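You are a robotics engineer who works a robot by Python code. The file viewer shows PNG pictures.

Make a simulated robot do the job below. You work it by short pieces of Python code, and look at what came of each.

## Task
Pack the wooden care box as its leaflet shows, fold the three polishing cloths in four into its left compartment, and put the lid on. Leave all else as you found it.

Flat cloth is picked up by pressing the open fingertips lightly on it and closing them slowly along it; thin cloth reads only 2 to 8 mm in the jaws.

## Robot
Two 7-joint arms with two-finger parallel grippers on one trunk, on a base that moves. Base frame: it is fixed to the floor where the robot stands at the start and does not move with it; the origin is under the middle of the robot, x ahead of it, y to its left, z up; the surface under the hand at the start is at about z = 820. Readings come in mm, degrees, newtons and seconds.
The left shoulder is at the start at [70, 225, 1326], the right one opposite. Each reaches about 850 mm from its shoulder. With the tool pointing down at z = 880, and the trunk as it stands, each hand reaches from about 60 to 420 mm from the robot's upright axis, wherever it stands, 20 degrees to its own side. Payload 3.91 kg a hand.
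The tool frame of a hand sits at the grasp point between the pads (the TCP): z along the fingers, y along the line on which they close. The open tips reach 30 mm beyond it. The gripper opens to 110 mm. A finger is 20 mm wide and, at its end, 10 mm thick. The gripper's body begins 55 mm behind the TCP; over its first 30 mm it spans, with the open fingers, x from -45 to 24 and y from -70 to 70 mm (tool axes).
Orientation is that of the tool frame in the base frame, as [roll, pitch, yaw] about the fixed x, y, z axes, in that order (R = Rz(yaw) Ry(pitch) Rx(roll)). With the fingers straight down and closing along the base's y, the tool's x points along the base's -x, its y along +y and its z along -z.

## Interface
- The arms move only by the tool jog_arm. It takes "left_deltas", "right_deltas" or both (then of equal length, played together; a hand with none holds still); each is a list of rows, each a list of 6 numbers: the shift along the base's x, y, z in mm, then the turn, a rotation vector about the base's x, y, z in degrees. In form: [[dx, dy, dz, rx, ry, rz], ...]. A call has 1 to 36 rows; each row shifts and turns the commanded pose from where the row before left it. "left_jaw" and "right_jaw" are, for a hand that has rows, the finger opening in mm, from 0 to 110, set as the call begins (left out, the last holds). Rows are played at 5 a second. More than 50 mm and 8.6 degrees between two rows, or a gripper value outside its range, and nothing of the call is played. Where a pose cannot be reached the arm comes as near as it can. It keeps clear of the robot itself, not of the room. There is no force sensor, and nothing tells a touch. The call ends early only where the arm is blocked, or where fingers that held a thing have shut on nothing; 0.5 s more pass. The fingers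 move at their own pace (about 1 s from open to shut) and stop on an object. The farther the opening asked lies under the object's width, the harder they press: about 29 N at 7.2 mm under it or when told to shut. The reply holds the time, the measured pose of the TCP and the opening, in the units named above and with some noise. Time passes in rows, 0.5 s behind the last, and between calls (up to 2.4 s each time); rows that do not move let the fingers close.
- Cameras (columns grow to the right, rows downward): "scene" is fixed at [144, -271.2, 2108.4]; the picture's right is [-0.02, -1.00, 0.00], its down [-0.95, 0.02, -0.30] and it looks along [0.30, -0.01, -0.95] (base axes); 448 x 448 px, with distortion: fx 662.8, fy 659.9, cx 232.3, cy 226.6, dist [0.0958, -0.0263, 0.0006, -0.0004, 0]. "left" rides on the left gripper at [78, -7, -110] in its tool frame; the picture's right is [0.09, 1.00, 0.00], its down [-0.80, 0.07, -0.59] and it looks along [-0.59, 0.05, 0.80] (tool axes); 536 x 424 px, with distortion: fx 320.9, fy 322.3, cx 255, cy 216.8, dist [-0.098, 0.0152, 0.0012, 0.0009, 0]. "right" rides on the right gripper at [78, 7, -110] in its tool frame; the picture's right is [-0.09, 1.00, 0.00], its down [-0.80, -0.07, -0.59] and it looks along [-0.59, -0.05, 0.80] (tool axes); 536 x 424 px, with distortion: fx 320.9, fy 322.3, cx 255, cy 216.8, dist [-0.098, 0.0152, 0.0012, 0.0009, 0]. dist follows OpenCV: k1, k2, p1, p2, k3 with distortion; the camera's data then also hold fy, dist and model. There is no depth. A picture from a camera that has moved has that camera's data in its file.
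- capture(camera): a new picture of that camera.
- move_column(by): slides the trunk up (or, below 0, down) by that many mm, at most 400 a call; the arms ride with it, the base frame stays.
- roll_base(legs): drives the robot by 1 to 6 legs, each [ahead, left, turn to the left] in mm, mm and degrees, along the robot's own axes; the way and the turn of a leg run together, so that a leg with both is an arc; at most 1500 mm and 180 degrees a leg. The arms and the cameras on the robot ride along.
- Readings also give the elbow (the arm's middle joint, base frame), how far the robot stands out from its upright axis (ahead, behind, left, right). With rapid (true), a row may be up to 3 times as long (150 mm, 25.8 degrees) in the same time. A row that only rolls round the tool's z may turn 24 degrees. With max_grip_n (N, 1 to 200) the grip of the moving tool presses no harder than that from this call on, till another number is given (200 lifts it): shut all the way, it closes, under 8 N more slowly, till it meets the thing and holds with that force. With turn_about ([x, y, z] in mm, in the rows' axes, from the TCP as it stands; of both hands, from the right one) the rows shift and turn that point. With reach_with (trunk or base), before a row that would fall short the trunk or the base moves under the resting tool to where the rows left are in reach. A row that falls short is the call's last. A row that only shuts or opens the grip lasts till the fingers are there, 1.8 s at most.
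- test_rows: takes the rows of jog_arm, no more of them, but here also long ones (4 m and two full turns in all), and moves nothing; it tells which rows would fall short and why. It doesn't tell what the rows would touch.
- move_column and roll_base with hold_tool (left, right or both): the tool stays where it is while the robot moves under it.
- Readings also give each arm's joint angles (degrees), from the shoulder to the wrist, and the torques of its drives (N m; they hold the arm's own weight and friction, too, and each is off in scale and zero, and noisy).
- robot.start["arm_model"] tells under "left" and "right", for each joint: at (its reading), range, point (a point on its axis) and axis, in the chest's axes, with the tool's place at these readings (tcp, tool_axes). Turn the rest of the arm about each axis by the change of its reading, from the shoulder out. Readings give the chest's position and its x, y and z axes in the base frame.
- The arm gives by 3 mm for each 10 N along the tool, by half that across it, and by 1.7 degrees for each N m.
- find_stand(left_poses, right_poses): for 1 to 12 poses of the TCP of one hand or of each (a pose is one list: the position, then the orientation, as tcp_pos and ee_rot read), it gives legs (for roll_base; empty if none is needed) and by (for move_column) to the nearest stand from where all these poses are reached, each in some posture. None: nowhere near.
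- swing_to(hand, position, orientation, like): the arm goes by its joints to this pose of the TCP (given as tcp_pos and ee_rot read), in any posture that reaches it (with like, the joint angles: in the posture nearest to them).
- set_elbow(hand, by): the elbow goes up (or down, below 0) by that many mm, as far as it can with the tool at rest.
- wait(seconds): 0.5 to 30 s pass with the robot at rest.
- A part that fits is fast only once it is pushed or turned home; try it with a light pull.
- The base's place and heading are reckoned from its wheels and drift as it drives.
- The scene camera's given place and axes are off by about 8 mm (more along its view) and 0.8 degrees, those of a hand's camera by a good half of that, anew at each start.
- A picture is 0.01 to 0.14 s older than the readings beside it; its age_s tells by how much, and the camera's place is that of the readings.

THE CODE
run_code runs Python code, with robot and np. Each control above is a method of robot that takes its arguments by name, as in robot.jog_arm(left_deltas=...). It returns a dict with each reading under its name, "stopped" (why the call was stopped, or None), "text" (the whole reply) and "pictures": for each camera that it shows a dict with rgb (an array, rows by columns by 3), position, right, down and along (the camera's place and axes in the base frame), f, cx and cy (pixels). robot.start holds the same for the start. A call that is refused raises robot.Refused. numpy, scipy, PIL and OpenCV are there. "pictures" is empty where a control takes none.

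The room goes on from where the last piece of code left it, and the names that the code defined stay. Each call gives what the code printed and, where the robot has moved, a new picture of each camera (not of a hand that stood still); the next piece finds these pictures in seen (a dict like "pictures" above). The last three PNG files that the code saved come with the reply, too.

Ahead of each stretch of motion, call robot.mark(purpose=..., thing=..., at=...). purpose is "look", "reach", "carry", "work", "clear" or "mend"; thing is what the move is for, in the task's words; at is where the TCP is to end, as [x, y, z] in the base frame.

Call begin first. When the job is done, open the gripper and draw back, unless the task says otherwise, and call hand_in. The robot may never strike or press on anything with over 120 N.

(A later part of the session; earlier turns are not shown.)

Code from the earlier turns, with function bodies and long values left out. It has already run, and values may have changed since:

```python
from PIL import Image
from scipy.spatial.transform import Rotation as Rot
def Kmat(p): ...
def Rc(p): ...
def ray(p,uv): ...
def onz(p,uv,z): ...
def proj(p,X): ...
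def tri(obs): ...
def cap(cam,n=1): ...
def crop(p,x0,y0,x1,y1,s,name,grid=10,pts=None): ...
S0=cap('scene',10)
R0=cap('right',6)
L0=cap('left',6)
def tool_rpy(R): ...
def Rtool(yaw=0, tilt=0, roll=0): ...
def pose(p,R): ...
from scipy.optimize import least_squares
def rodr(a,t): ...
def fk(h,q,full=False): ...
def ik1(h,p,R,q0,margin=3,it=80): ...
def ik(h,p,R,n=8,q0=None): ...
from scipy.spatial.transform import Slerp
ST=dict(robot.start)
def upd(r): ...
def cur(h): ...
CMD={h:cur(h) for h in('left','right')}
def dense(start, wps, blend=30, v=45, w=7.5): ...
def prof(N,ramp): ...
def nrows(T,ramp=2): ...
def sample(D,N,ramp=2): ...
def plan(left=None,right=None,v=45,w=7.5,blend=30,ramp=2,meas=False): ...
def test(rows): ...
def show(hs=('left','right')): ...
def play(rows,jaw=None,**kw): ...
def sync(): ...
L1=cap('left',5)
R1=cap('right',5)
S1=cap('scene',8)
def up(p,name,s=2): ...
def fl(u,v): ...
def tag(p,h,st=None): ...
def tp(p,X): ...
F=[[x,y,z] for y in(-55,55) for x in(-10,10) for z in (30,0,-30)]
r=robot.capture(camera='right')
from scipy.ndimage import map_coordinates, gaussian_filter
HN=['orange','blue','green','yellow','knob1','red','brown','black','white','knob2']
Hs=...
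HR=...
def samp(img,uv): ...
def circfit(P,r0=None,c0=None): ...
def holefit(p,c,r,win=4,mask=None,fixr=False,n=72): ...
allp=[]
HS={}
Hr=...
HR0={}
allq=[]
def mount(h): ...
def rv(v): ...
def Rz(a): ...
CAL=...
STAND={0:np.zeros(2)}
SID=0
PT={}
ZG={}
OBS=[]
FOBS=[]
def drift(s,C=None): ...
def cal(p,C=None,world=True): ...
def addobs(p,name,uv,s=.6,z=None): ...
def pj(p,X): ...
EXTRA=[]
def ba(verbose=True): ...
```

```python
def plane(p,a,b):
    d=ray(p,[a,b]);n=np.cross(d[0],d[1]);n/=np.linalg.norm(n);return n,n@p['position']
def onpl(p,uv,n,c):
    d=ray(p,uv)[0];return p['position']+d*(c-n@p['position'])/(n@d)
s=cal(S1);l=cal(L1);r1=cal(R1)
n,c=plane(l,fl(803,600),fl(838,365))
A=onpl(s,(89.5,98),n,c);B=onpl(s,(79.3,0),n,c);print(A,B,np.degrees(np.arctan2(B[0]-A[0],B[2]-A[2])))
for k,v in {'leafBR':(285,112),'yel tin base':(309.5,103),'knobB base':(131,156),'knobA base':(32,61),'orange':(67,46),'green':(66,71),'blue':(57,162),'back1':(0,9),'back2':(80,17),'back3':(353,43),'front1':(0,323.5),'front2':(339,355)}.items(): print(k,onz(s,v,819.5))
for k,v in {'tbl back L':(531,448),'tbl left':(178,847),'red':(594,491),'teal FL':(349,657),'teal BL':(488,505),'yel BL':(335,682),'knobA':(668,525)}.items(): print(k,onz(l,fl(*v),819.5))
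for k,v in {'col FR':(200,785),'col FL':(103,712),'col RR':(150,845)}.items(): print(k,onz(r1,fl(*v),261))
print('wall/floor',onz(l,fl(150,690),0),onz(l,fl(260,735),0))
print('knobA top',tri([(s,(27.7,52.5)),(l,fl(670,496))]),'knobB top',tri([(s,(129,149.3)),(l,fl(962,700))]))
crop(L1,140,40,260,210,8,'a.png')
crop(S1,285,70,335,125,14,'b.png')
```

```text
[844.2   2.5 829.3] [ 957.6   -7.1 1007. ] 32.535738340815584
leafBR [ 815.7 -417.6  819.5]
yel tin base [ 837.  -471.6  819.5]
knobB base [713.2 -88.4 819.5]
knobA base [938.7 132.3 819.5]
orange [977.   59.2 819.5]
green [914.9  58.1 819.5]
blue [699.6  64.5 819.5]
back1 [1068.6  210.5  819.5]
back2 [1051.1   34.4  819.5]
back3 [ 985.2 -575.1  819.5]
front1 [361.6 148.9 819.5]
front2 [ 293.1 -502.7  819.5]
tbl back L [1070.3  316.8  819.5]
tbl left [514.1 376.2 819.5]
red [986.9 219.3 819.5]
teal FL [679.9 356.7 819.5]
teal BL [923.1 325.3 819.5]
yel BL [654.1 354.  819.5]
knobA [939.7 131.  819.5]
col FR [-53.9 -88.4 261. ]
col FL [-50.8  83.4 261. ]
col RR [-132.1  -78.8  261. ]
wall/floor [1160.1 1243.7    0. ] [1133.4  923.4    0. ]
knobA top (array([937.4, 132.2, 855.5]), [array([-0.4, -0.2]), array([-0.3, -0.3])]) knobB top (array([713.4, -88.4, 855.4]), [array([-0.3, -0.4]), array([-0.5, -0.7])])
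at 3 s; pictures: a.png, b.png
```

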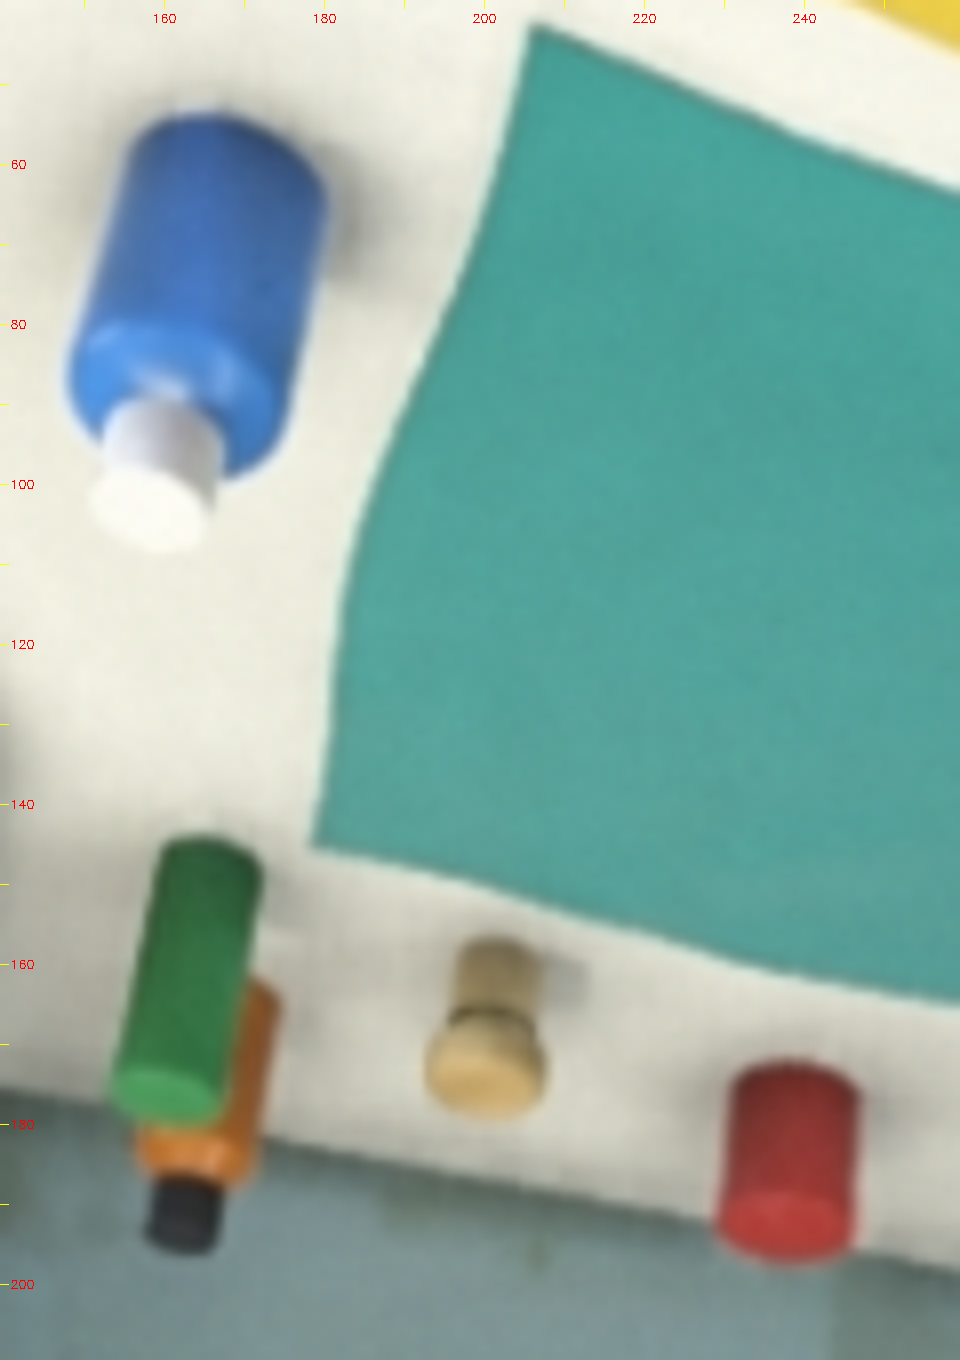

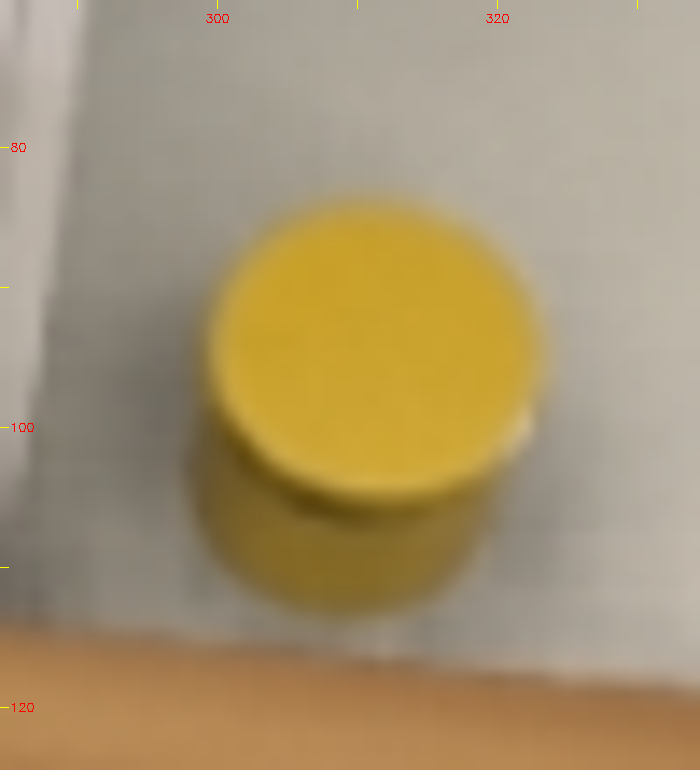

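```python
def at_contact(c,R,d=20): return np.array(c,float)-R[:,2]*d
def hyp(wps,b,dz):
    # poses in the world -> equivalent poses for the present stand, if the base stood at b=(x,y,head) and the trunk dz higher
    b0=ST['robot x, y, heading'];Q=Rz(b0[2]-b[2])
    return [(Q@(np.array(p,float)-[b[0],b[1],dz])+[b0[0],b0[1],0],Q@R) for p,R in wps]
def longrows(h,wps,start=None):
    p,R=start or CMD[h];o=[]
    for q,S in wps:
        o.append(list(q-p)+list(np.degrees(Rot.from_matrix(S@R.T).as_rotvec())));p,R=q,S
    return np.round(o,2).tolist()
def pp(c,R,hole,R2,zc):
    a=at_contact([c[0],c[1],zc],R);b=at_contact([hole[0],hole[1],zc+6],R2);u=np.array([0,0,90.])
    return [(a+u,R),(a,R),(a+u,R),(b+u,R2),(b,R2),(b+u,R2)]
H={k:PT['h_'+k] for k in HN}
seqs={'blue':pp((698,64),Rtool(0,0),H['blue'],Rtool(-6,0),875),
'green':pp((916,58),Rtool(-50,30),H['green'],Rtool(-60,30),870),
'orange':pp((979,60),Rtool(-50,35),H['orange'],Rtool(-60,35),865),
'red':pp((987,219),Rtool(15,25),H['red'],Rtool(-50,25),850),
'yellow':pp((837,-471),Rtool(-60,15),H['yellow'],Rtool(-50,15),850),
'knobA':pp((938,132),Rtool(10,15),H['knob2'],Rtool(-50,15),850),
'stick':pp((644,-124),Rtool(-16,0),H['brown'],Rtool(-6,0),890)}
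for b,dz in [((300,130,0),-100),((300,130,8),-100),((290,100,10),-100),((310,130,10),0),((320,100,0),-100)]:
    print('==',b,dz)
    for k,sq in seqs.items():
        t=robot.test_rows(right_deltas=longrows('right',hyp([((600,-200,1000),Rtool(0,10))]+sq,b,dz)))['text']
        print(k,t[:170])
```

```text
== (300, 130, 0) -100
blue right hand would fall short: row 1, 2, 3, 4, 5 (row 1: joint 4, 5 at its end (1 is at the shoulder); short by 108.0 mm and 13.0 degrees; another posture of the arm reache
green right hand would fall short: row 1, 2, 3, 4, 5 (row 1: joint 4, 5 at its end (1 is at the shoulder); short by 108.0 mm and 13.0 degrees; another posture of the arm reache
orange right hand would fall short: row 1, 2, 3, 4, 5, 6, 7 (row 1: joint 4, 5 at its end (1 is at the shoulder); short by 108.0 mm and 13.0 degrees; the last pose is in reach w
red right hand would fall short: row 1, 2, 3, 4, 5, 6, 7 (row 1: joint 4, 5 at its end (1 is at the shoulder); short by 108.0 mm and 13.0 degrees; another posture of the arm 
yellow right hand would fall short: row 1, 3, 5, 7 (row 1: joint 4, 5 at its end (1 is at the shoulder); short by 108.0 mm and 13.0 degrees; another posture of the arm reaches t
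knobA right hand would fall short: row 1, 2, 3, 4, 5, 6, 7 (row 1: joint 4, 5 at its end (1 is at the shoulder); short by 108.0 mm and 13.0 degrees; another posture of the arm 
stick right hand would fall short: row 1, 2, 5, 6, 7 (row 1: joint 4, 5 at its end (1 is at the shoulder); short by 108.0 mm and 13.0 degrees; another posture of the arm reache
== (300, 130, 8) -100
blue right hand would fall short: row 1, 2, 3, 4, 5 (row 1: joint 4, 5 at its end (1 is at the shoulder); short by 88.0 mm and 17.0 degrees; another posture of the arm reaches
green right hand would fall short: row 1, 2, 3, 4, 5, 6, 7 (row 1: joint 4, 5 at its end (1 is at the shoulder); short by 88.0 mm and 17.0 degrees; another posture of the arm r
orange right hand would fall short: row 1, 2, 3, 4, 5, 6, 7 (row 1: joint 4, 5 at its end (1 is at the shoulder); short by 88.0 mm and 17.0 degrees; the last pose is in reach wi
red right hand would fall short: row 1, 2, 5, 6, 7 (row 1: joint 4, 5 at its end (1 is at the shoulder); short by 88.0 mm and 17.0 degrees; another posture of the arm reaches
yellow right hand would fall short: row 1, 5, 6, 7 (row 1: joint 4, 5 at its end (1 is at the shoulder); short by 88.0 mm and 17.0 degrees; another posture of the arm reaches th
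knobA right hand would fall short: row 1, 2, 3, 4, 5, 6, 7 (row 1: joint 4, 5 at its end (1 is at the shoulder); short by 88.0 mm and 17.0 degrees; another posture of the arm r
stick right hand would fall short: row 1, 2, 3, 5, 6, 7 (row 1: joint 4, 5 at its end (1 is at the shoulder); short by 88.0 mm and 17.0 degrees; another posture of the arm reac
== (290, 100, 10) -100
blue right hand would fall short: row 1, 2, 3, 4, 5 (row 1: joint 4, 5 at its end (1 is at the shoulder); short by 112.0 mm and 21.0 degrees; another posture of the arm reache
green right hand would fall short: row 1, 2, 3, 4, 5, 6, 7 (row 1: joint 4, 5 at its end (1 is at the shoulder); short by 112.0 mm and 21.0 degrees; another posture of the arm 
orange right hand would fall short: row 1, 2, 3, 4, 5, 6, 7 (row 1: joint 4, 5 at its end (1 is at the shoulder); short by 112.0 mm and 21.0 degrees; the last pose is in reach w
red right hand would fall short: row 1, 2, 5, 6, 7 (row 1: joint 4, 5 at its end (1 is at the shoulder); short by 112.0 mm and 21.0 degrees; another posture of the arm reache
yellow right hand would fall short: row 1, 2, 5, 6, 7 (row 1: joint 4, 5 at its end (1 is at the shoulder); short by 112.0 mm and 21.0 degrees; the last pose is in reach with th
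knobA right hand would fall short: row 1, 2, 3, 4, 5, 6, 7 (row 1: joint 4, 5 at its end (1 is at the shoulder); short by 112.0 mm and 21.0 degrees; another posture of the arm 
stick right hand would fall short: row 1, 2, 3, 4, 5, 6, 7 (row 1: joint 4, 5 at its end (1 is at the shoulder); short by 112.0 mm and 21.0 degrees; the last pose is in reach w
== (310, 130, 10) 0
blue right hand would fall short: row 2, 4, 5 (row 2: joint 4, 5 at its end (1 is at the shoulder); short by 271.0 mm and 9.0 degrees; another posture of the arm reaches the l
green right hand would fall short: row 2, 3, 4, 5 (row 2: joint 7 at its end (1 is at the shoulder); short by 277.0 mm and 37.0 degrees; another posture of the arm reaches the 
orange right hand would fall short: row 2, 3, 4, 5 (row 2: joint 7 at its end (1 is at the shoulder); short by 306.0 mm and 37.0 degrees; another posture of the arm reaches the 
red every row is in reach
yellow every row is in reach
knobA every row is in reach
stick right hand would fall short: row 5, 6 (row 5: joint 4, 5 at its end (1 is at the shoulder); short by 269.0 mm and 8.0 degrees; another posture of the arm reaches the last
== (320, 100, 0) -100
blue right hand would fall short: row 1, 2, 3, 4, 5 (row 1: joint 4, 5 at its end (1 is at the shoulder); short by 158.0 mm and 19.0 degrees; another posture of the arm reache
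green right hand would fall short: row 1, 2, 3, 4, 5, 6, 7 (row 1: joint 4, 5 at its end (1 is at the shoulder); short by 158.0 mm and 19.0 degrees; another posture of the arm 
orange right hand would fall short: row 1, 2, 3, 4, 5, 6, 7 (row 1: joint 4, 5 at its end (1 is at the shoulder); short by 158.0 mm and 19.0 degrees; no clear posture reaches th
red right hand would fall short: row 1, 2, 5, 6, 7 (row 1: joint 4, 5 at its end (1 is at the shoulder); short by 158.0 mm and 19.0 degrees; another posture of the arm reache
yellow right hand would fall short: row 1, 2, 5, 6, 7 (row 1: joint 4, 5 at its end (1 is at the shoulder); short by 158.0 mm and 19.0 degrees; the last pose is in reach with th
knobA right hand would fall short: row 1, 2, 5, 6, 7 (row 1: joint 4, 5 at its end (1 is at the shoulder); short by 158.0 mm and 19.0 degrees; another posture of the arm reache
stick right hand would fall short: row 1, 2, 3, 4, 5, 6, 7 (row 1: joint 4, 5 at its end (1 is at the shoulder); short by 158.0 mm and 19.0 degrees; the last pose is in reach w
at 3 s; pictures: scene
```

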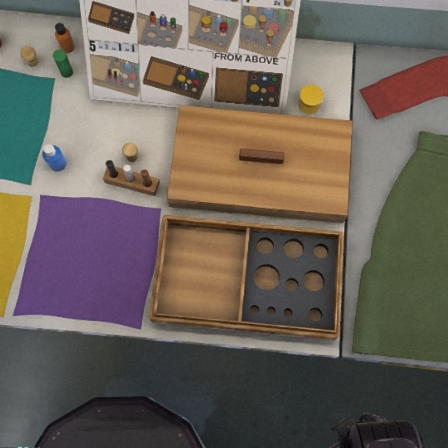

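```python
def shoulder(h,b): 
    return np.array([b[0],b[1],0])+Rz(b[2])@[66,228 if h=='left' else -222,0]
def arc(a,b,sh,n=4,rmin=0,bump=0):
    # poses between a and b (exclusive) on an arc round sh
    out=[];A=a[0]-sh;B=b[0]-sh
    ra,rb=np.hypot(*A[:2]),np.hypot(*B[:2]);ta,tb=np.arctan2(A[1],A[0]),np.arctan2(B[1],B[0])
    sl=Slerp([0,1],Rot.from_matrix([a[1],b[1]]))
    for t in np.linspace(0,1,n+1)[1:-1]:
        r=max(ra+(rb-ra)*t,rmin);th=ta+(tb-ta)*t
        out.append((np.array([sh[0]+r*np.cos(th),sh[1]+r*np.sin(th),a[0][2]+(b[0][2]-a[0][2])*t+bump*np.sin(np.pi*t)]),sl([t]).as_matrix()[0]))
    return out
def full(sq,b,start):
    sh=shoulder('right',b)
    return [start]+arc(start,sq[0],sh)+sq[:3]+arc(sq[2],sq[3],sh)+sq[3:]
def brief(t):
    if 'every row' in t: return 'OK'
    i=t.find('row');return t[i:i+110]
seqs={'blue':pp((698,64),Rtool(-30,0,180),H['blue'],Rtool(-6,0,180),875),
'green':pp((916,58),Rtool(-50,28,180),H['green'],Rtool(-30,28,180),874),
'orange':pp((979,60),Rtool(-50,28,180),H['orange'],Rtool(-20,28,180),860),
'red':pp((987,219),Rtool(15,28,180),H['red'],Rtool(-60,28,180),852),
'yellow':pp((837,-471),Rtool(-90,15,180),H['yellow'],Rtool(-110,15,180),850),
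'knobA':pp((938,132),Rtool(-10,25,180),H['knob1'],Rtool(-96,25,180),850),
'knobB':pp((713,-88),Rtool(90,0),H['knob2'],Rtool(-6,0),850),
'stick':pp((644,-124),Rtool(74,0),H['brown'],Rtool(84,0),890)}
for b,dz in [((310,130,10),0),((310,130,0),0),((310,110,8),-50),((290,130,8),-50)]:
    print('==',b,dz)
    for k,sq in seqs.items():
        t=robot.test_rows(right_deltas=longrows('right',hyp(full(sq,b,(np.array([480,-430,1000.]),Rtool(90,0))),b,dz)))['text']
        print(k,brief(t))
```

```text
== (310, 130, 10) 0
blue OK
green OK
orange OK
red OK
yellow OK
knobA OK
knobB OK
stick OK
== (310, 130, 0) 0
blue OK
green OK
orange OK
red row 6 (row 6: the arm would meet the robot's body; short by 22.0 mm and 0.0 degrees; another posture of the ar
yellow OK
knobA OK
knobB OK
stick OK
== (310, 110, 8) -50
blue row 5, 6, 7, 10 (row 5: joint 1, 2 at its end (1 is at the shoulder); short by 29.0 mm and 3.0 degrees; anothe
green row 5, 6, 7, 8 (row 5: joint 1, 2 at its end (1 is at the shoulder); short by 178.0 mm and 10.0 degrees; anoth
orange OK
red OK
yellow OK
knobA OK
knobB OK
stick row 10, 11, 12, 13 (row 10: joint 2, 4 at its end (1 is at the shoulder); short by 9.0 mm and 0.0 degrees; ano
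== (290, 130, 8) -50
blue row 5, 6, 7 (row 5: joint 1, 2 at its end (1 is at the shoulder); short by 11.0 mm and 1.0 degrees; another po
green row 5, 6, 7, 8 (row 5: joint 1, 2 at its end (1 is at the shoulder); short by 173.0 mm and 10.0 degrees; anoth
orange OK
red OK
yellow OK
knobA OK
knobB OK
stick row 11, 12, 13 (row 11: joint 2 at its end (1 is at the shoulder); short by 85.0 mm and 2.0 degrees; another p
at 3 s; pictures: scene
```

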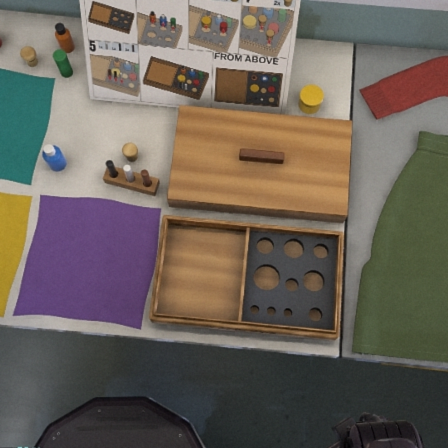

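```python
def leg_to(x,y,hd):
    b=ST['robot x, y, heading'];th=hd-b[2];d=Rz(-b[2]-th/2)@[x-b[0],y-b[1],0]
    k=1 if abs(th)<1e-3 else np.radians(th/2)/np.sin(np.radians(th/2))
    return [round(float(d[0]*k),1),round(float(d[1]*k),1),round(float(th),1)]
def newstand():
    global SID
    SID+=1;STAND[SID]=np.array(ST['robot x, y, heading'][:2]);CAL['d%d'%SID]=np.array(CAL.get('d%d'%(SID-1),np.zeros(3))).copy();sync()
PICS={}
def shot(cam,name,n=4):
    p=cap(cam,n);p['name']=name
    if cam!='scene': tag(p,cam);p['sid']=SID
    PICS[name]=p;return p
robot.mark(purpose='reach',thing='bottles for the care box',at=[526,-322,990])
lg=leg_to(320,130,10);print(lg)
r=upd(robot.roll_base(legs=[lg]));newstand();show()
R2=shot('right','R2');L2=shot('left','L2')
```

```text
[326.5, 98.5, 9.8]
left tcp [763.7, 363.3, 1130.5] rot [180.0, 30.2, -161.3] open 109.9 elbow [431.0, 435.0, 1046.0] 
   q [15.0, 12.3, -21.4, 129.0, 4.9, -112.2, 26.5] cmd err [0. 0. 0.]
right tcp [533.6, -319.2, 990.6] rot [-180.0, 0.1, -139.5] open 109.9 elbow [401.0, -315.0, 1512.0] 
   q [21.6, 135.2, -83.7, 134.3, -25.8, 2.5, 63.6] cmd err [0. 0. 0.]
t 5.9 base [320.1, 125.1, 10.4] chest [323.3, 127.2, 1325.7] stopped None
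at 6 s; pictures: scene, right, left
```

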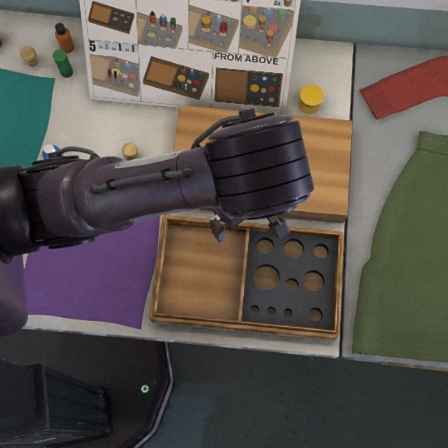

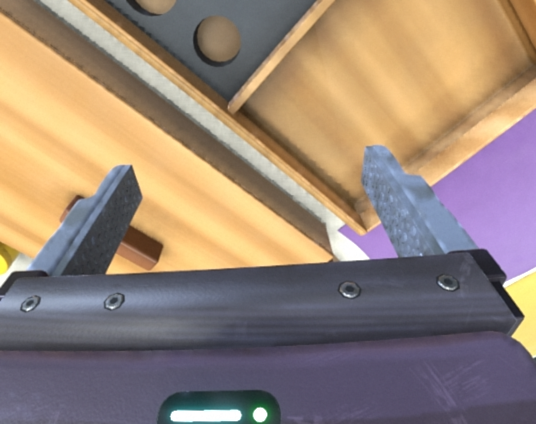

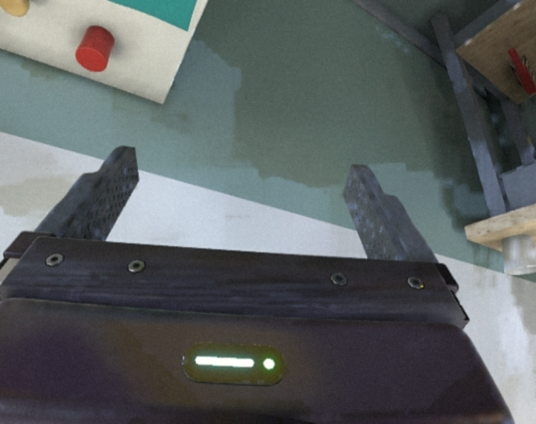

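```python
w1=[((575,-385,1010),Rtool(-15,0,180))]
w2=[((680,-290,1040),Rtool(-10,40,180)),((760,-180,1080),Rtool(-6,78,180))]
w3=[((830,0,1000),Rtool(-40,40,180)),(at_contact((916,58,940),Rtool(-50,28,180)),Rtool(-50,28,180))]
print(robot.test_rows(right_deltas=longrows('right',[(np.array(p,float),R) for p,R in w1+w2+w3]))['text'])
print(longrows('right',[(np.array(p,float),R) for p,R in w1+w2+w3]))
```

```text
right hand would fall short: row 4, 5 (row 4: joint 5, 7 at its end (1 is at the shoulder); short by 127.0 mm and 30.0 degrees; another posture of the arm reaches the last pose; with reach_with the robot looks for a place from which the rows are in reach)
[[41.4, -65.8, 19.4, -0.12, -0.03, 124.5], [105.0, 95.0, 30.0, -8.66, -39.06, 4.8], [80.0, 110.0, 40.0, -5.29, -37.64, 3.85], [70.0, 180.0, -80.0, 15.06, 35.48, -32.73], [79.96, 65.19, -42.34, 8.5, 8.5, -9.96]]
at 6 s; pictures: scene
```

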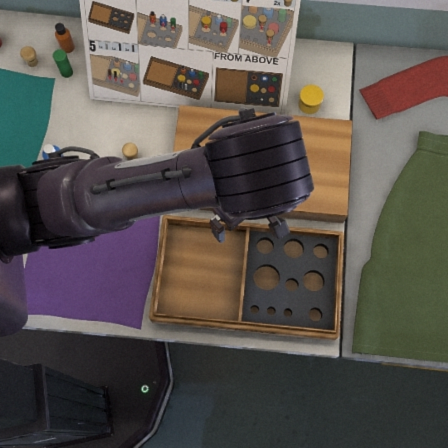

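```python
def T(wps,h='right'):
    return brief(robot.test_rows(**{h+'_deltas':longrows(h,[(np.array(w[0],float),w[1]) for w in wps])})['text'])
def campic(p,R,h='right'):
    q=dict(R2 if h=='right' else L2);q.update(tcp=np.array(p,float),Rt=R,sid=SID);return cal(q)
LF=np.array([[1000,-12,1075],[955,-435,1075],[935,-5,975],[890,-428,975],[978,-222,1075]])
G=(at_contact((916,58,940),Rtool(-50,28,180)),Rtool(-50,28,180))
for p,hd,t in [((780,-180,1060),-6,72),((800,-180,1080),-6,68),((800,-150,1080),-15,70),((820,-120,1080),-25,70),((820,-180,1100),-6,62),((830,-190,1120),-6,55)]:
    R=Rtool(hd,t,180)
    for mid in ([],[((800,-120,1020),Rtool(-10,30,180))],[((800,-100,1000),Rtool(-10,20,180)),((850,30,980),Rtool(-20,20,180))]):
        print(p,hd,t,len(mid),T(w1+[((700,-290,1030),Rtool(-10,30,180)),(p,R)]+mid+[G]))
    print(np.round(proj(campic(p,R),LF)).tolist())
```

```text
(780, -180, 1060) -6 72 0 OK
(780, -180, 1060) -6 72 1 OK
(780, -180, 1060) -6 72 2 OK
[[17.0, 21.0], [540.0, -26.0], [52.0, 160.0], [518.0, 126.0], [269.0, -16.0]]
(800, -180, 1080) -6 68 0 OK
(800, -180, 1080) -6 68 1 OK
(800, -180, 1080) -6 68 2 OK
[[14.0, 40.0], [552.0, -6.0], [57.0, 179.0], [520.0, 146.0], [274.0, 4.0]]
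(800, -150, 1080) -15 70 0 row 4 (row 4: joint 5, 7 at its end (1 is at the shoulder); short by 223.0 mm and 45.0 degrees; another postur
(800, -150, 1080) -15 70 1 OK
(800, -150, 1080) -15 70 2 OK
[[9.0, 63.0], [517.0, -20.0], [63.0, 203.0], [506.0, 119.0], [274.0, 7.0]]
(820, -120, 1080) -25 70 0 row 4 (row 4: joint 1 at its end (1 is at the shoulder); short by 230.0 mm and 46.0 degrees; another posture o
(820, -120, 1080) -25 70 1 row 4, 5 (row 4: joint 1 at its end (1 is at the shoulder); short by 51.0 mm and 35.0 degrees; another posture
(820, -120, 1080) -25 70 2 row 4, 5, 6 (row 4: joint 1 at its end (1 is at the shoulder); short by 74.0 mm and 45.0 degrees; another post
[[-1.0, 93.0], [492.0, -34.0], [74.0, 238.0], [494.0, 97.0], [277.0, 9.0]]
(820, -180, 1100) -6 62 0 OK
(820, -180, 1100) -6 62 1 OK
(820, -180, 1100) -6 62 2 OK
[[9.0, 56.0], [566.0, 9.0], [62.0, 191.0], [520.0, 159.0], [279.0, 19.0]]
(830, -190, 1120) -6 55 0 OK
(830, -190, 1120) -6 55 1 OK
(830, -190, 1120) -6 55 2 OK
[[-2.0, 65.0], [558.0, 17.0], [60.0, 190.0], [503.0, 159.0], [267.0, 28.0]]
at 6 s; pictures: scene
```

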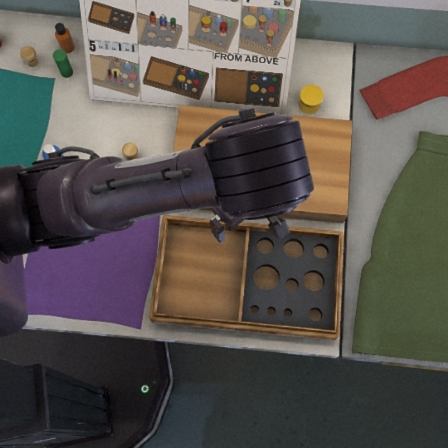

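```python
def go(left=None,right=None,jaw=None,check=True,kw={},**o):
    rows=plan(left,right,**o)
    if check:
        t=test(rows)
        if 'every row' not in t: print(t);raise RuntimeError('not in reach')
    r=play(rows,jaw,**kw);return r
LP=((800,-195,1125),Rtool(-8,65,180))
print(np.round(proj(campic(*LP),LF)).tolist(),T(w1+[((700,-290,1040),Rtool(-10,30,180)),LP,G]))
robot.mark(purpose='look',thing='insert holes and leaflet',at=list(LP[0]))
go(right=w1,w=8.3);show(['right'])
R3=shot('right','R3');crop(R3,0,0,536,280,2,'a.png',20)
```

```text
[[16.0, 85.0], [499.0, 31.0], [62.0, 204.0], [474.0, 163.0], [250.0, 49.0]] OK
right tcp [575.0, -385.1, 1009.4] rot [-179.8, 0.3, -15.1] open 109.9 elbow [473.0, -293.0, 1533.0] 
   q [0.6, 137.3, -72.6, 121.9, -12.9, 16.7, -55.2] cmd err [ 0.  -0.1 -0.6]
t 9.9 base [320.1, 125.1, 10.4] chest [323.4, 126.8, 1325.7] stopped None
at 10 s; pictures: scene, right, a.png
```

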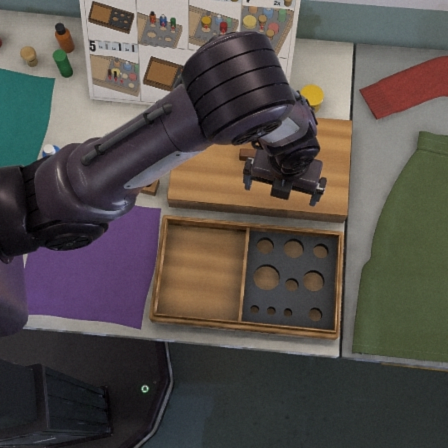

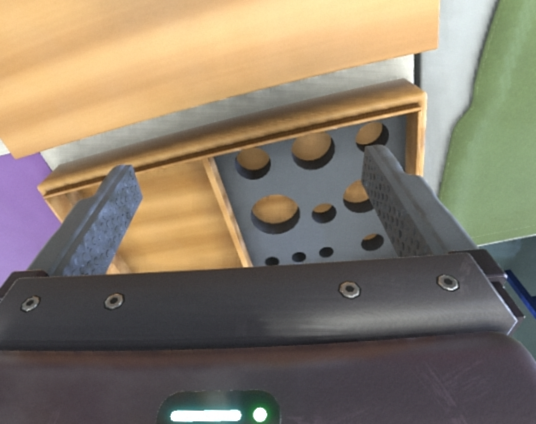

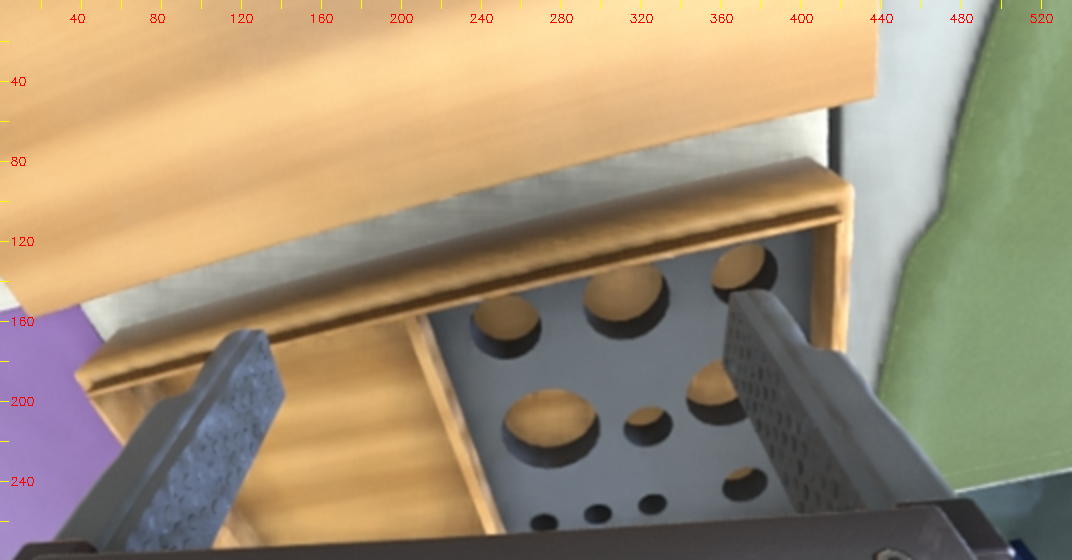

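```python
go(right=[((700,-290,1040),Rtool(-10,30,180)),LP],blend=80,w=8.3);show(['right'])
R4=shot('right','R4',8);crop(R4,0,0,536,290,3,'a.png',0)
```

```text
right tcp [799.6, -195.6, 1124.9] rot [-179.7, -64.8, -8.6] open 109.9 elbow [468.0, -341.0, 1470.0] 
   q [8.0, 121.8, -58.8, 143.9, 31.8, -47.1, -81.1] cmd err [-0.4 -0.6 -0.1]
t 12.4 base [320.1, 125.1, 10.4] chest [323.4, 127.1, 1325.7] stopped None
at 12 s; pictures: scene, right, a.png
```

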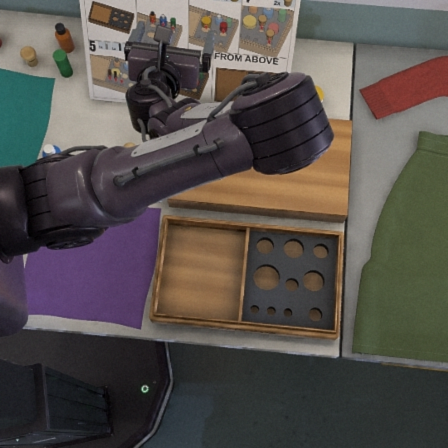

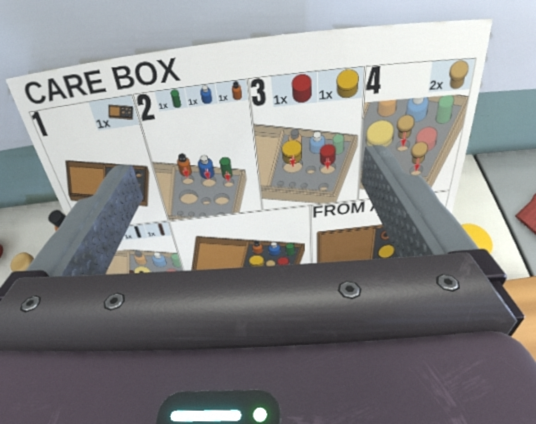

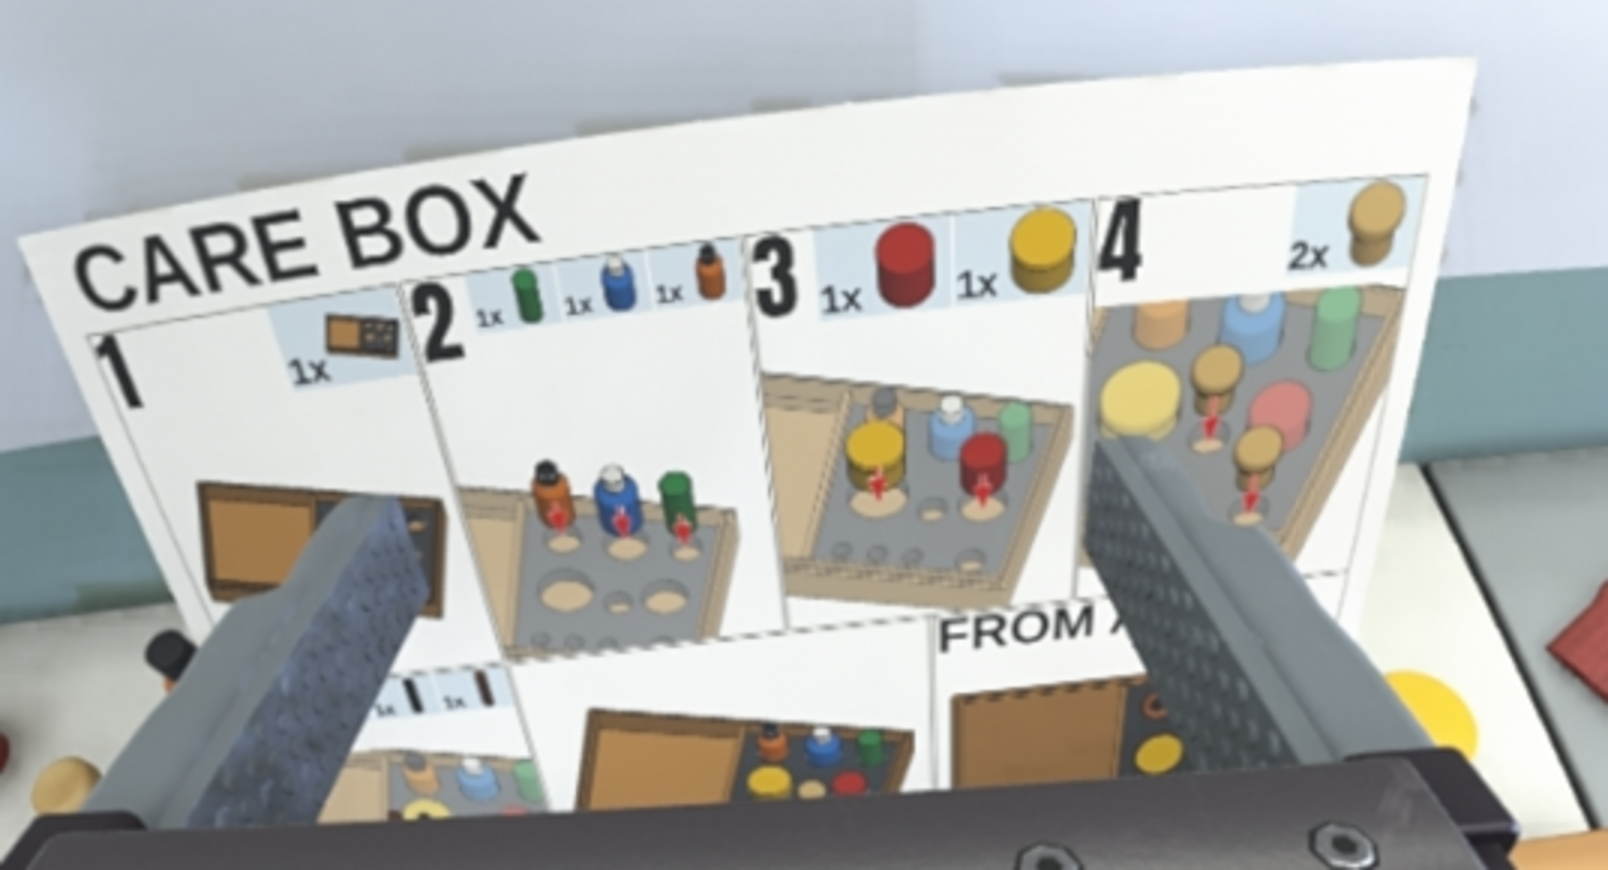

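```python
a=np.array(Image.fromarray(L1['rgb'][::-1,::-1][235:320,400:536]).resize((1088,680),Image.BICUBIC))
b=np.array(Image.fromarray(S0['rgb'][38:100,86:144]).resize((636,680),Image.BICUBIC))
Image.fromarray(np.hstack([a,b])).save('a.png')
crop(R3,200,60,440,280,5,'b.png')
crop(R2,120,0,400,280,4,'c.png')
print(proj(cal(R3),np.array([PT['h_'+k] for k in HN])))
```

```text
[[255.  166.7]
 [315.1 153.7]
 [373.7 141.6]
 [276.8 217.7]
 [325.1 215.9]
 [364.5 199. ]
 [272.9 263.3]
 [299.6 258.7]
 [326.7 254. ]
 [372.7 244.6]]
at 12 s; pictures: a.png, b.png, c.png
```

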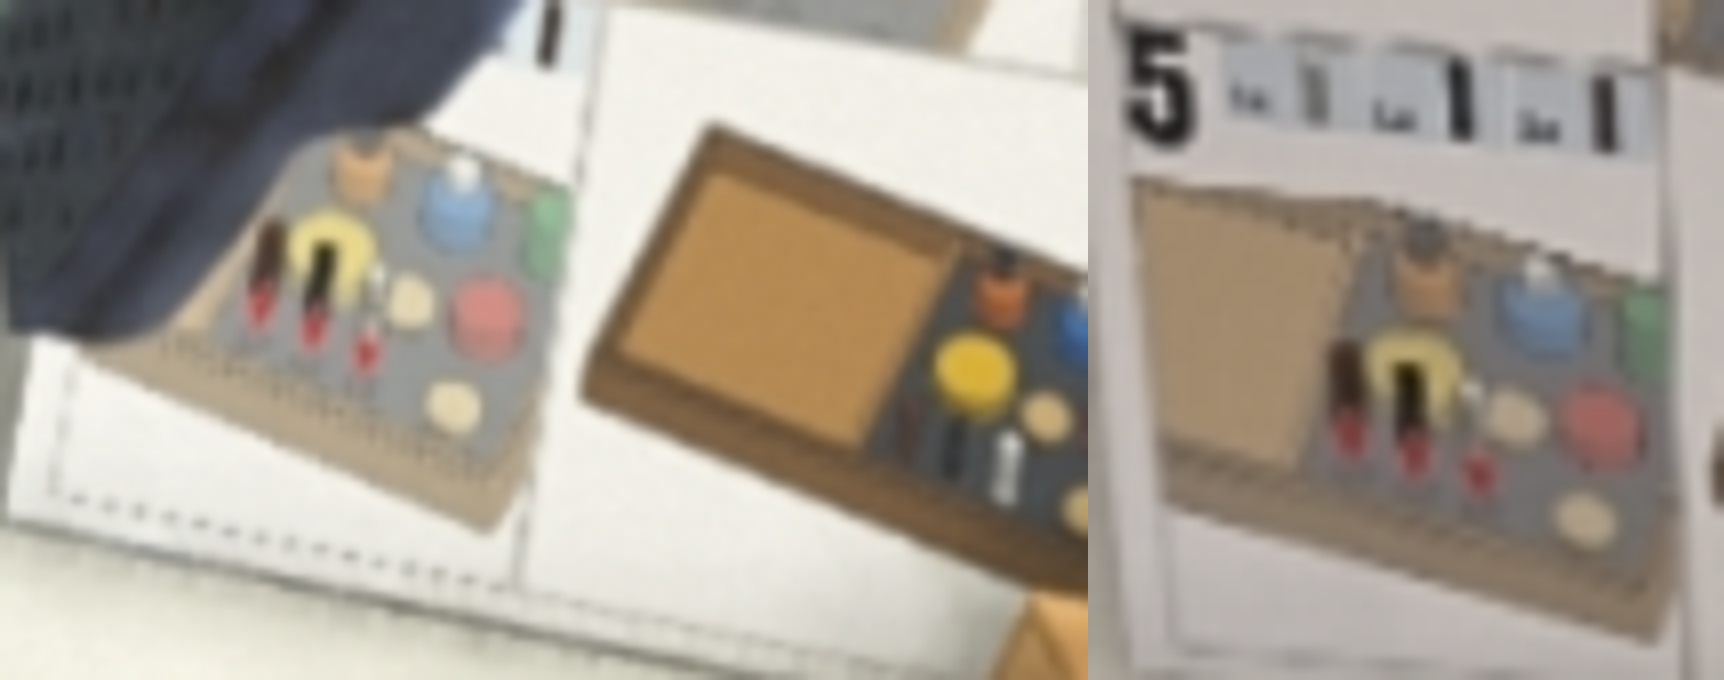

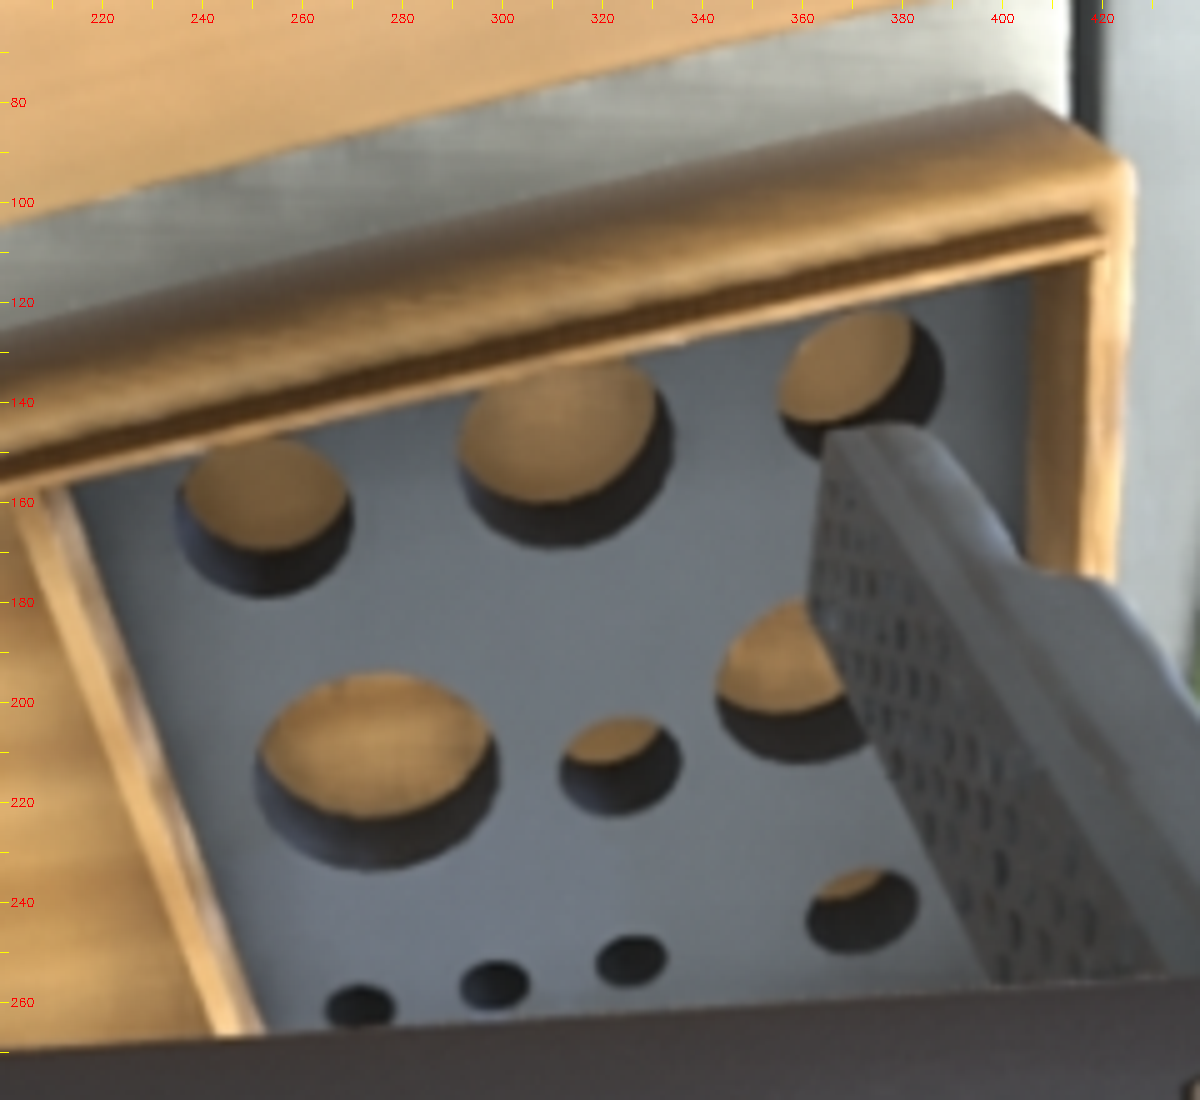

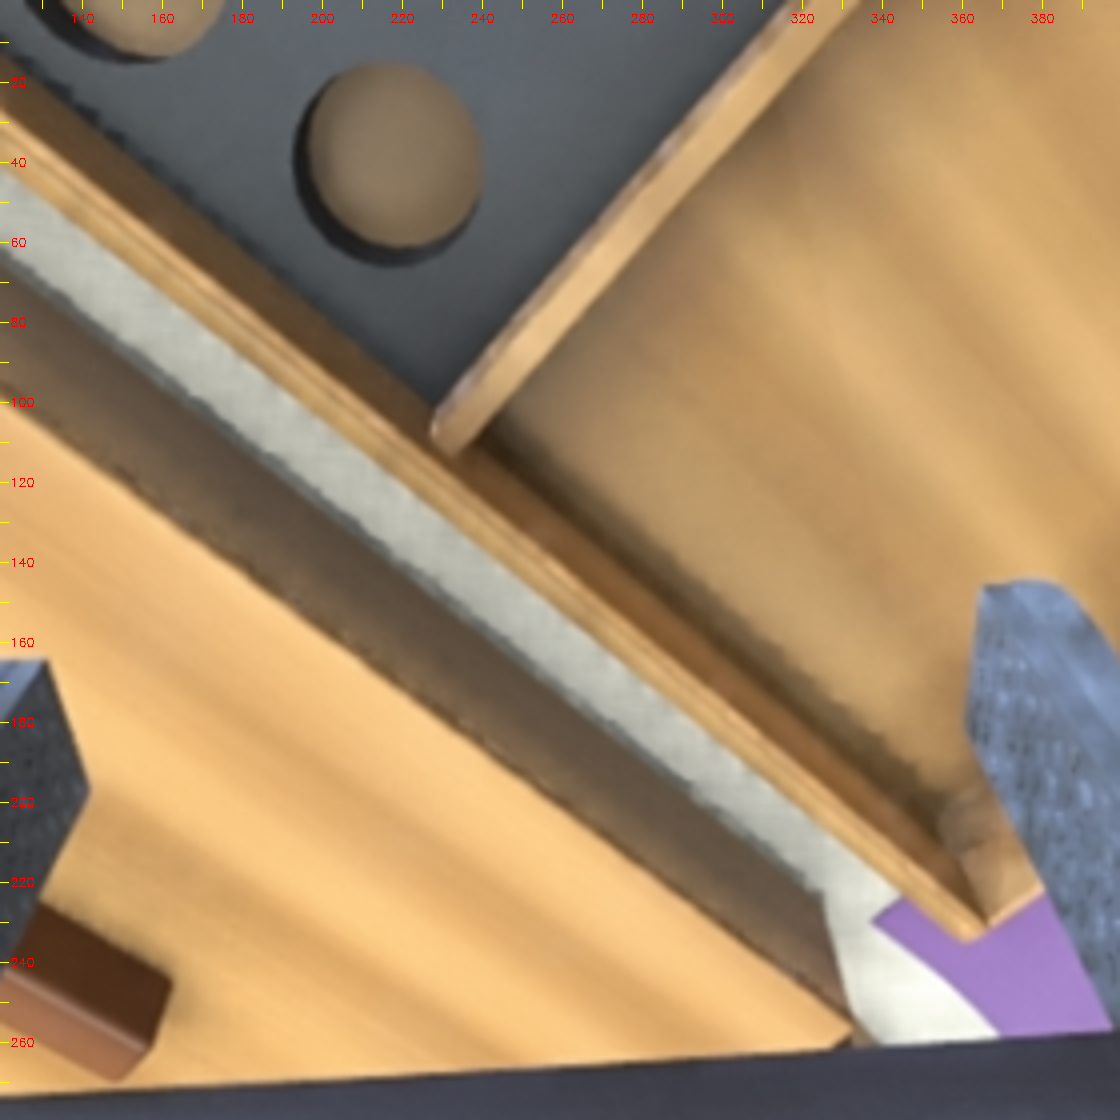

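```python
def addholes(p,names,shift=(0,0),mask=None,name=None,s=.4,add=True):
    c=cal(p);P=[]
    for k in names:
        X=PT['h_'+k].copy();X0=onz(c,proj(c,X)+shift,X[2])
        f=holefit(c,X0,HR[k],mask=mask,fixr=True,win=4)
        if f is None: print(k,'no fit');continue
        print(k,'d',f['c'][:2]-X[:2],'r',round(f['r'],1),'n',f['n']);P.append(f['pts'])
        if add: addobs(p,'h_'+k,f['uv'],s*max(1,55/max(f['n'],1))**2)
    if name and P:
        P=np.vstack(P);lo=np.maximum(P.min(0)-15,0).astype(int);hi=np.minimum(P.max(0)+15,[536,424]).astype(int)
        crop(p,lo[0],lo[1],hi[0],hi[1],max(2,min(8,int(1100/(hi-lo).max()))),name,pts=P)
HR.update(orange=16.8,blue=19.8,green=14.8,yellow=25.8,knob1=12.8,red=20.8,brown=8.3,black=8.3,white=8.3,knob2=12.8)
addholes(R3,HN,(-2,-3.5),name='a.png');addholes(R2,['orange'],proj(cal(R2),PT['h_orange'])*-1+[217,40.5])
addobs(R2,'rimBLin',(366.3,230.3),.8);addobs(R2,'lidFL',(332.5,256),.8);addobs(S1,'pur BR',(160.3,207.7),.6,'z_table');addobs(R2,'pur BR',(337.3,229.2),.8)
addobs(R3,'lidFR',(437,47.5),1)
ba()
for k,v in PT.items(): print(k,v)
crop(L2,0,0,230,120,5,'b.png');crop(R3,0,120,120,220,8,'c.png')
```

```text
orange d [3.8 1.2] r 16.9 n 42
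blue d [4.1 1.2] r 19.9 n 46
green d [4.7 1. ] r 15.0 n 37
yellow d [4.1 0.8] r 25.9 n 68
knob1 d [4.1 0.7] r 12.8 n 67
red d [4.4 0.8] r 20.8 n 39
brown d [3.2 0.6] r 8.2 n 40
black d [3.5 0.4] r 8.2 n 57
white d [3.8 0.2] r 8.3 n 60
knob2 d [4.2 0.3] r 12.9 n 62
orange d [5.5 1.2] r 17.1 n 72
scene [2.43, -4.2, 6.78, -0.88, 0.27, 0.22] +- [4.77, 6.25, 3.06, 0.26, 0.22, 0.12]
left [1.92, 5.69, -8.14, -0.12, 0.13, -0.09] +- [0.91, 0.98, 1.0, 0.28, 0.22, 0.18]
right [-2.68, 3.03, 3.28, 0.02, -0.39, -0.24] +- [0.78, 0.5, 0.9, 0.13, 0.21, 0.13]
fing [9.85, 55.5, 29.94] +- [0.16, 0.34, 0.49]
z_table [818.91] +- [1.82]
z_foam [845.99] +- [1.45]
d1 [-3.19, 0.34, -0.33] +- [1.34, 1.13, 0.16]
rms 0.29 fing [[0.4, 0.5], [-0.2, -0.6], [0.3, 0.2], [0.1, 1.2], [0.0, -0.1], [-0.1, 0.1], [-0.3, -0.6], [0.3, -0.5]]
h_orange [ 507. -364.  846.]
h_blue [ 500.9 -421.1  846. ]
h_green [ 495.1 -474.8  845.9]
h_yellow [ 442.4 -365.4  846. ]
h_knob1 [ 427.3 -414.2  846. ]
h_red [ 434.7 -457.2  846. ]
h_brown [ 379.  -340.5  846. ]
h_black [ 375.5 -372.4  846. ]
h_white [ 372.2 -404.1  846. ]
h_knob2 [ 368.4 -457.2  846. ]
teal BR [898.2  81.7 818.9]
teal FR [650.9 113.9 818.9]
yel BR [624.8 110.  818.9]
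pur BL [627.6  93.2 818.9]
leaf [846.4   2.5 822.6]
blue cap [697.3  63.8 894.3]
green top [916.6  57.4 882.9]
orange top [979.2  59.9 888.9]
blk [663.5 -57.  900. ]
wht [653.4 -91.1 900.3]
pur FL [376.7 126.8 818.9]
yel FR [374.8 143.5 818.9]
scr1 [217.   47.8 262.7]
scr2 [212.2 -68.2 263.2]
rimFR [ 331.2 -490.4  864.5]
rimBRin [ 518.4 -506.9  872.1]
divF [ 353.9 -310.7  862.5]
rimBLin [ 555.2 -170.7  871.3]
lidFR [ 561.4 -527.3  867.3]
lidFL [ 600.  -169.5  866.3]
pur BR [ 595.7 -153.4  818.9]
at 12 s; pictures: a.png, b.png, c.png
```

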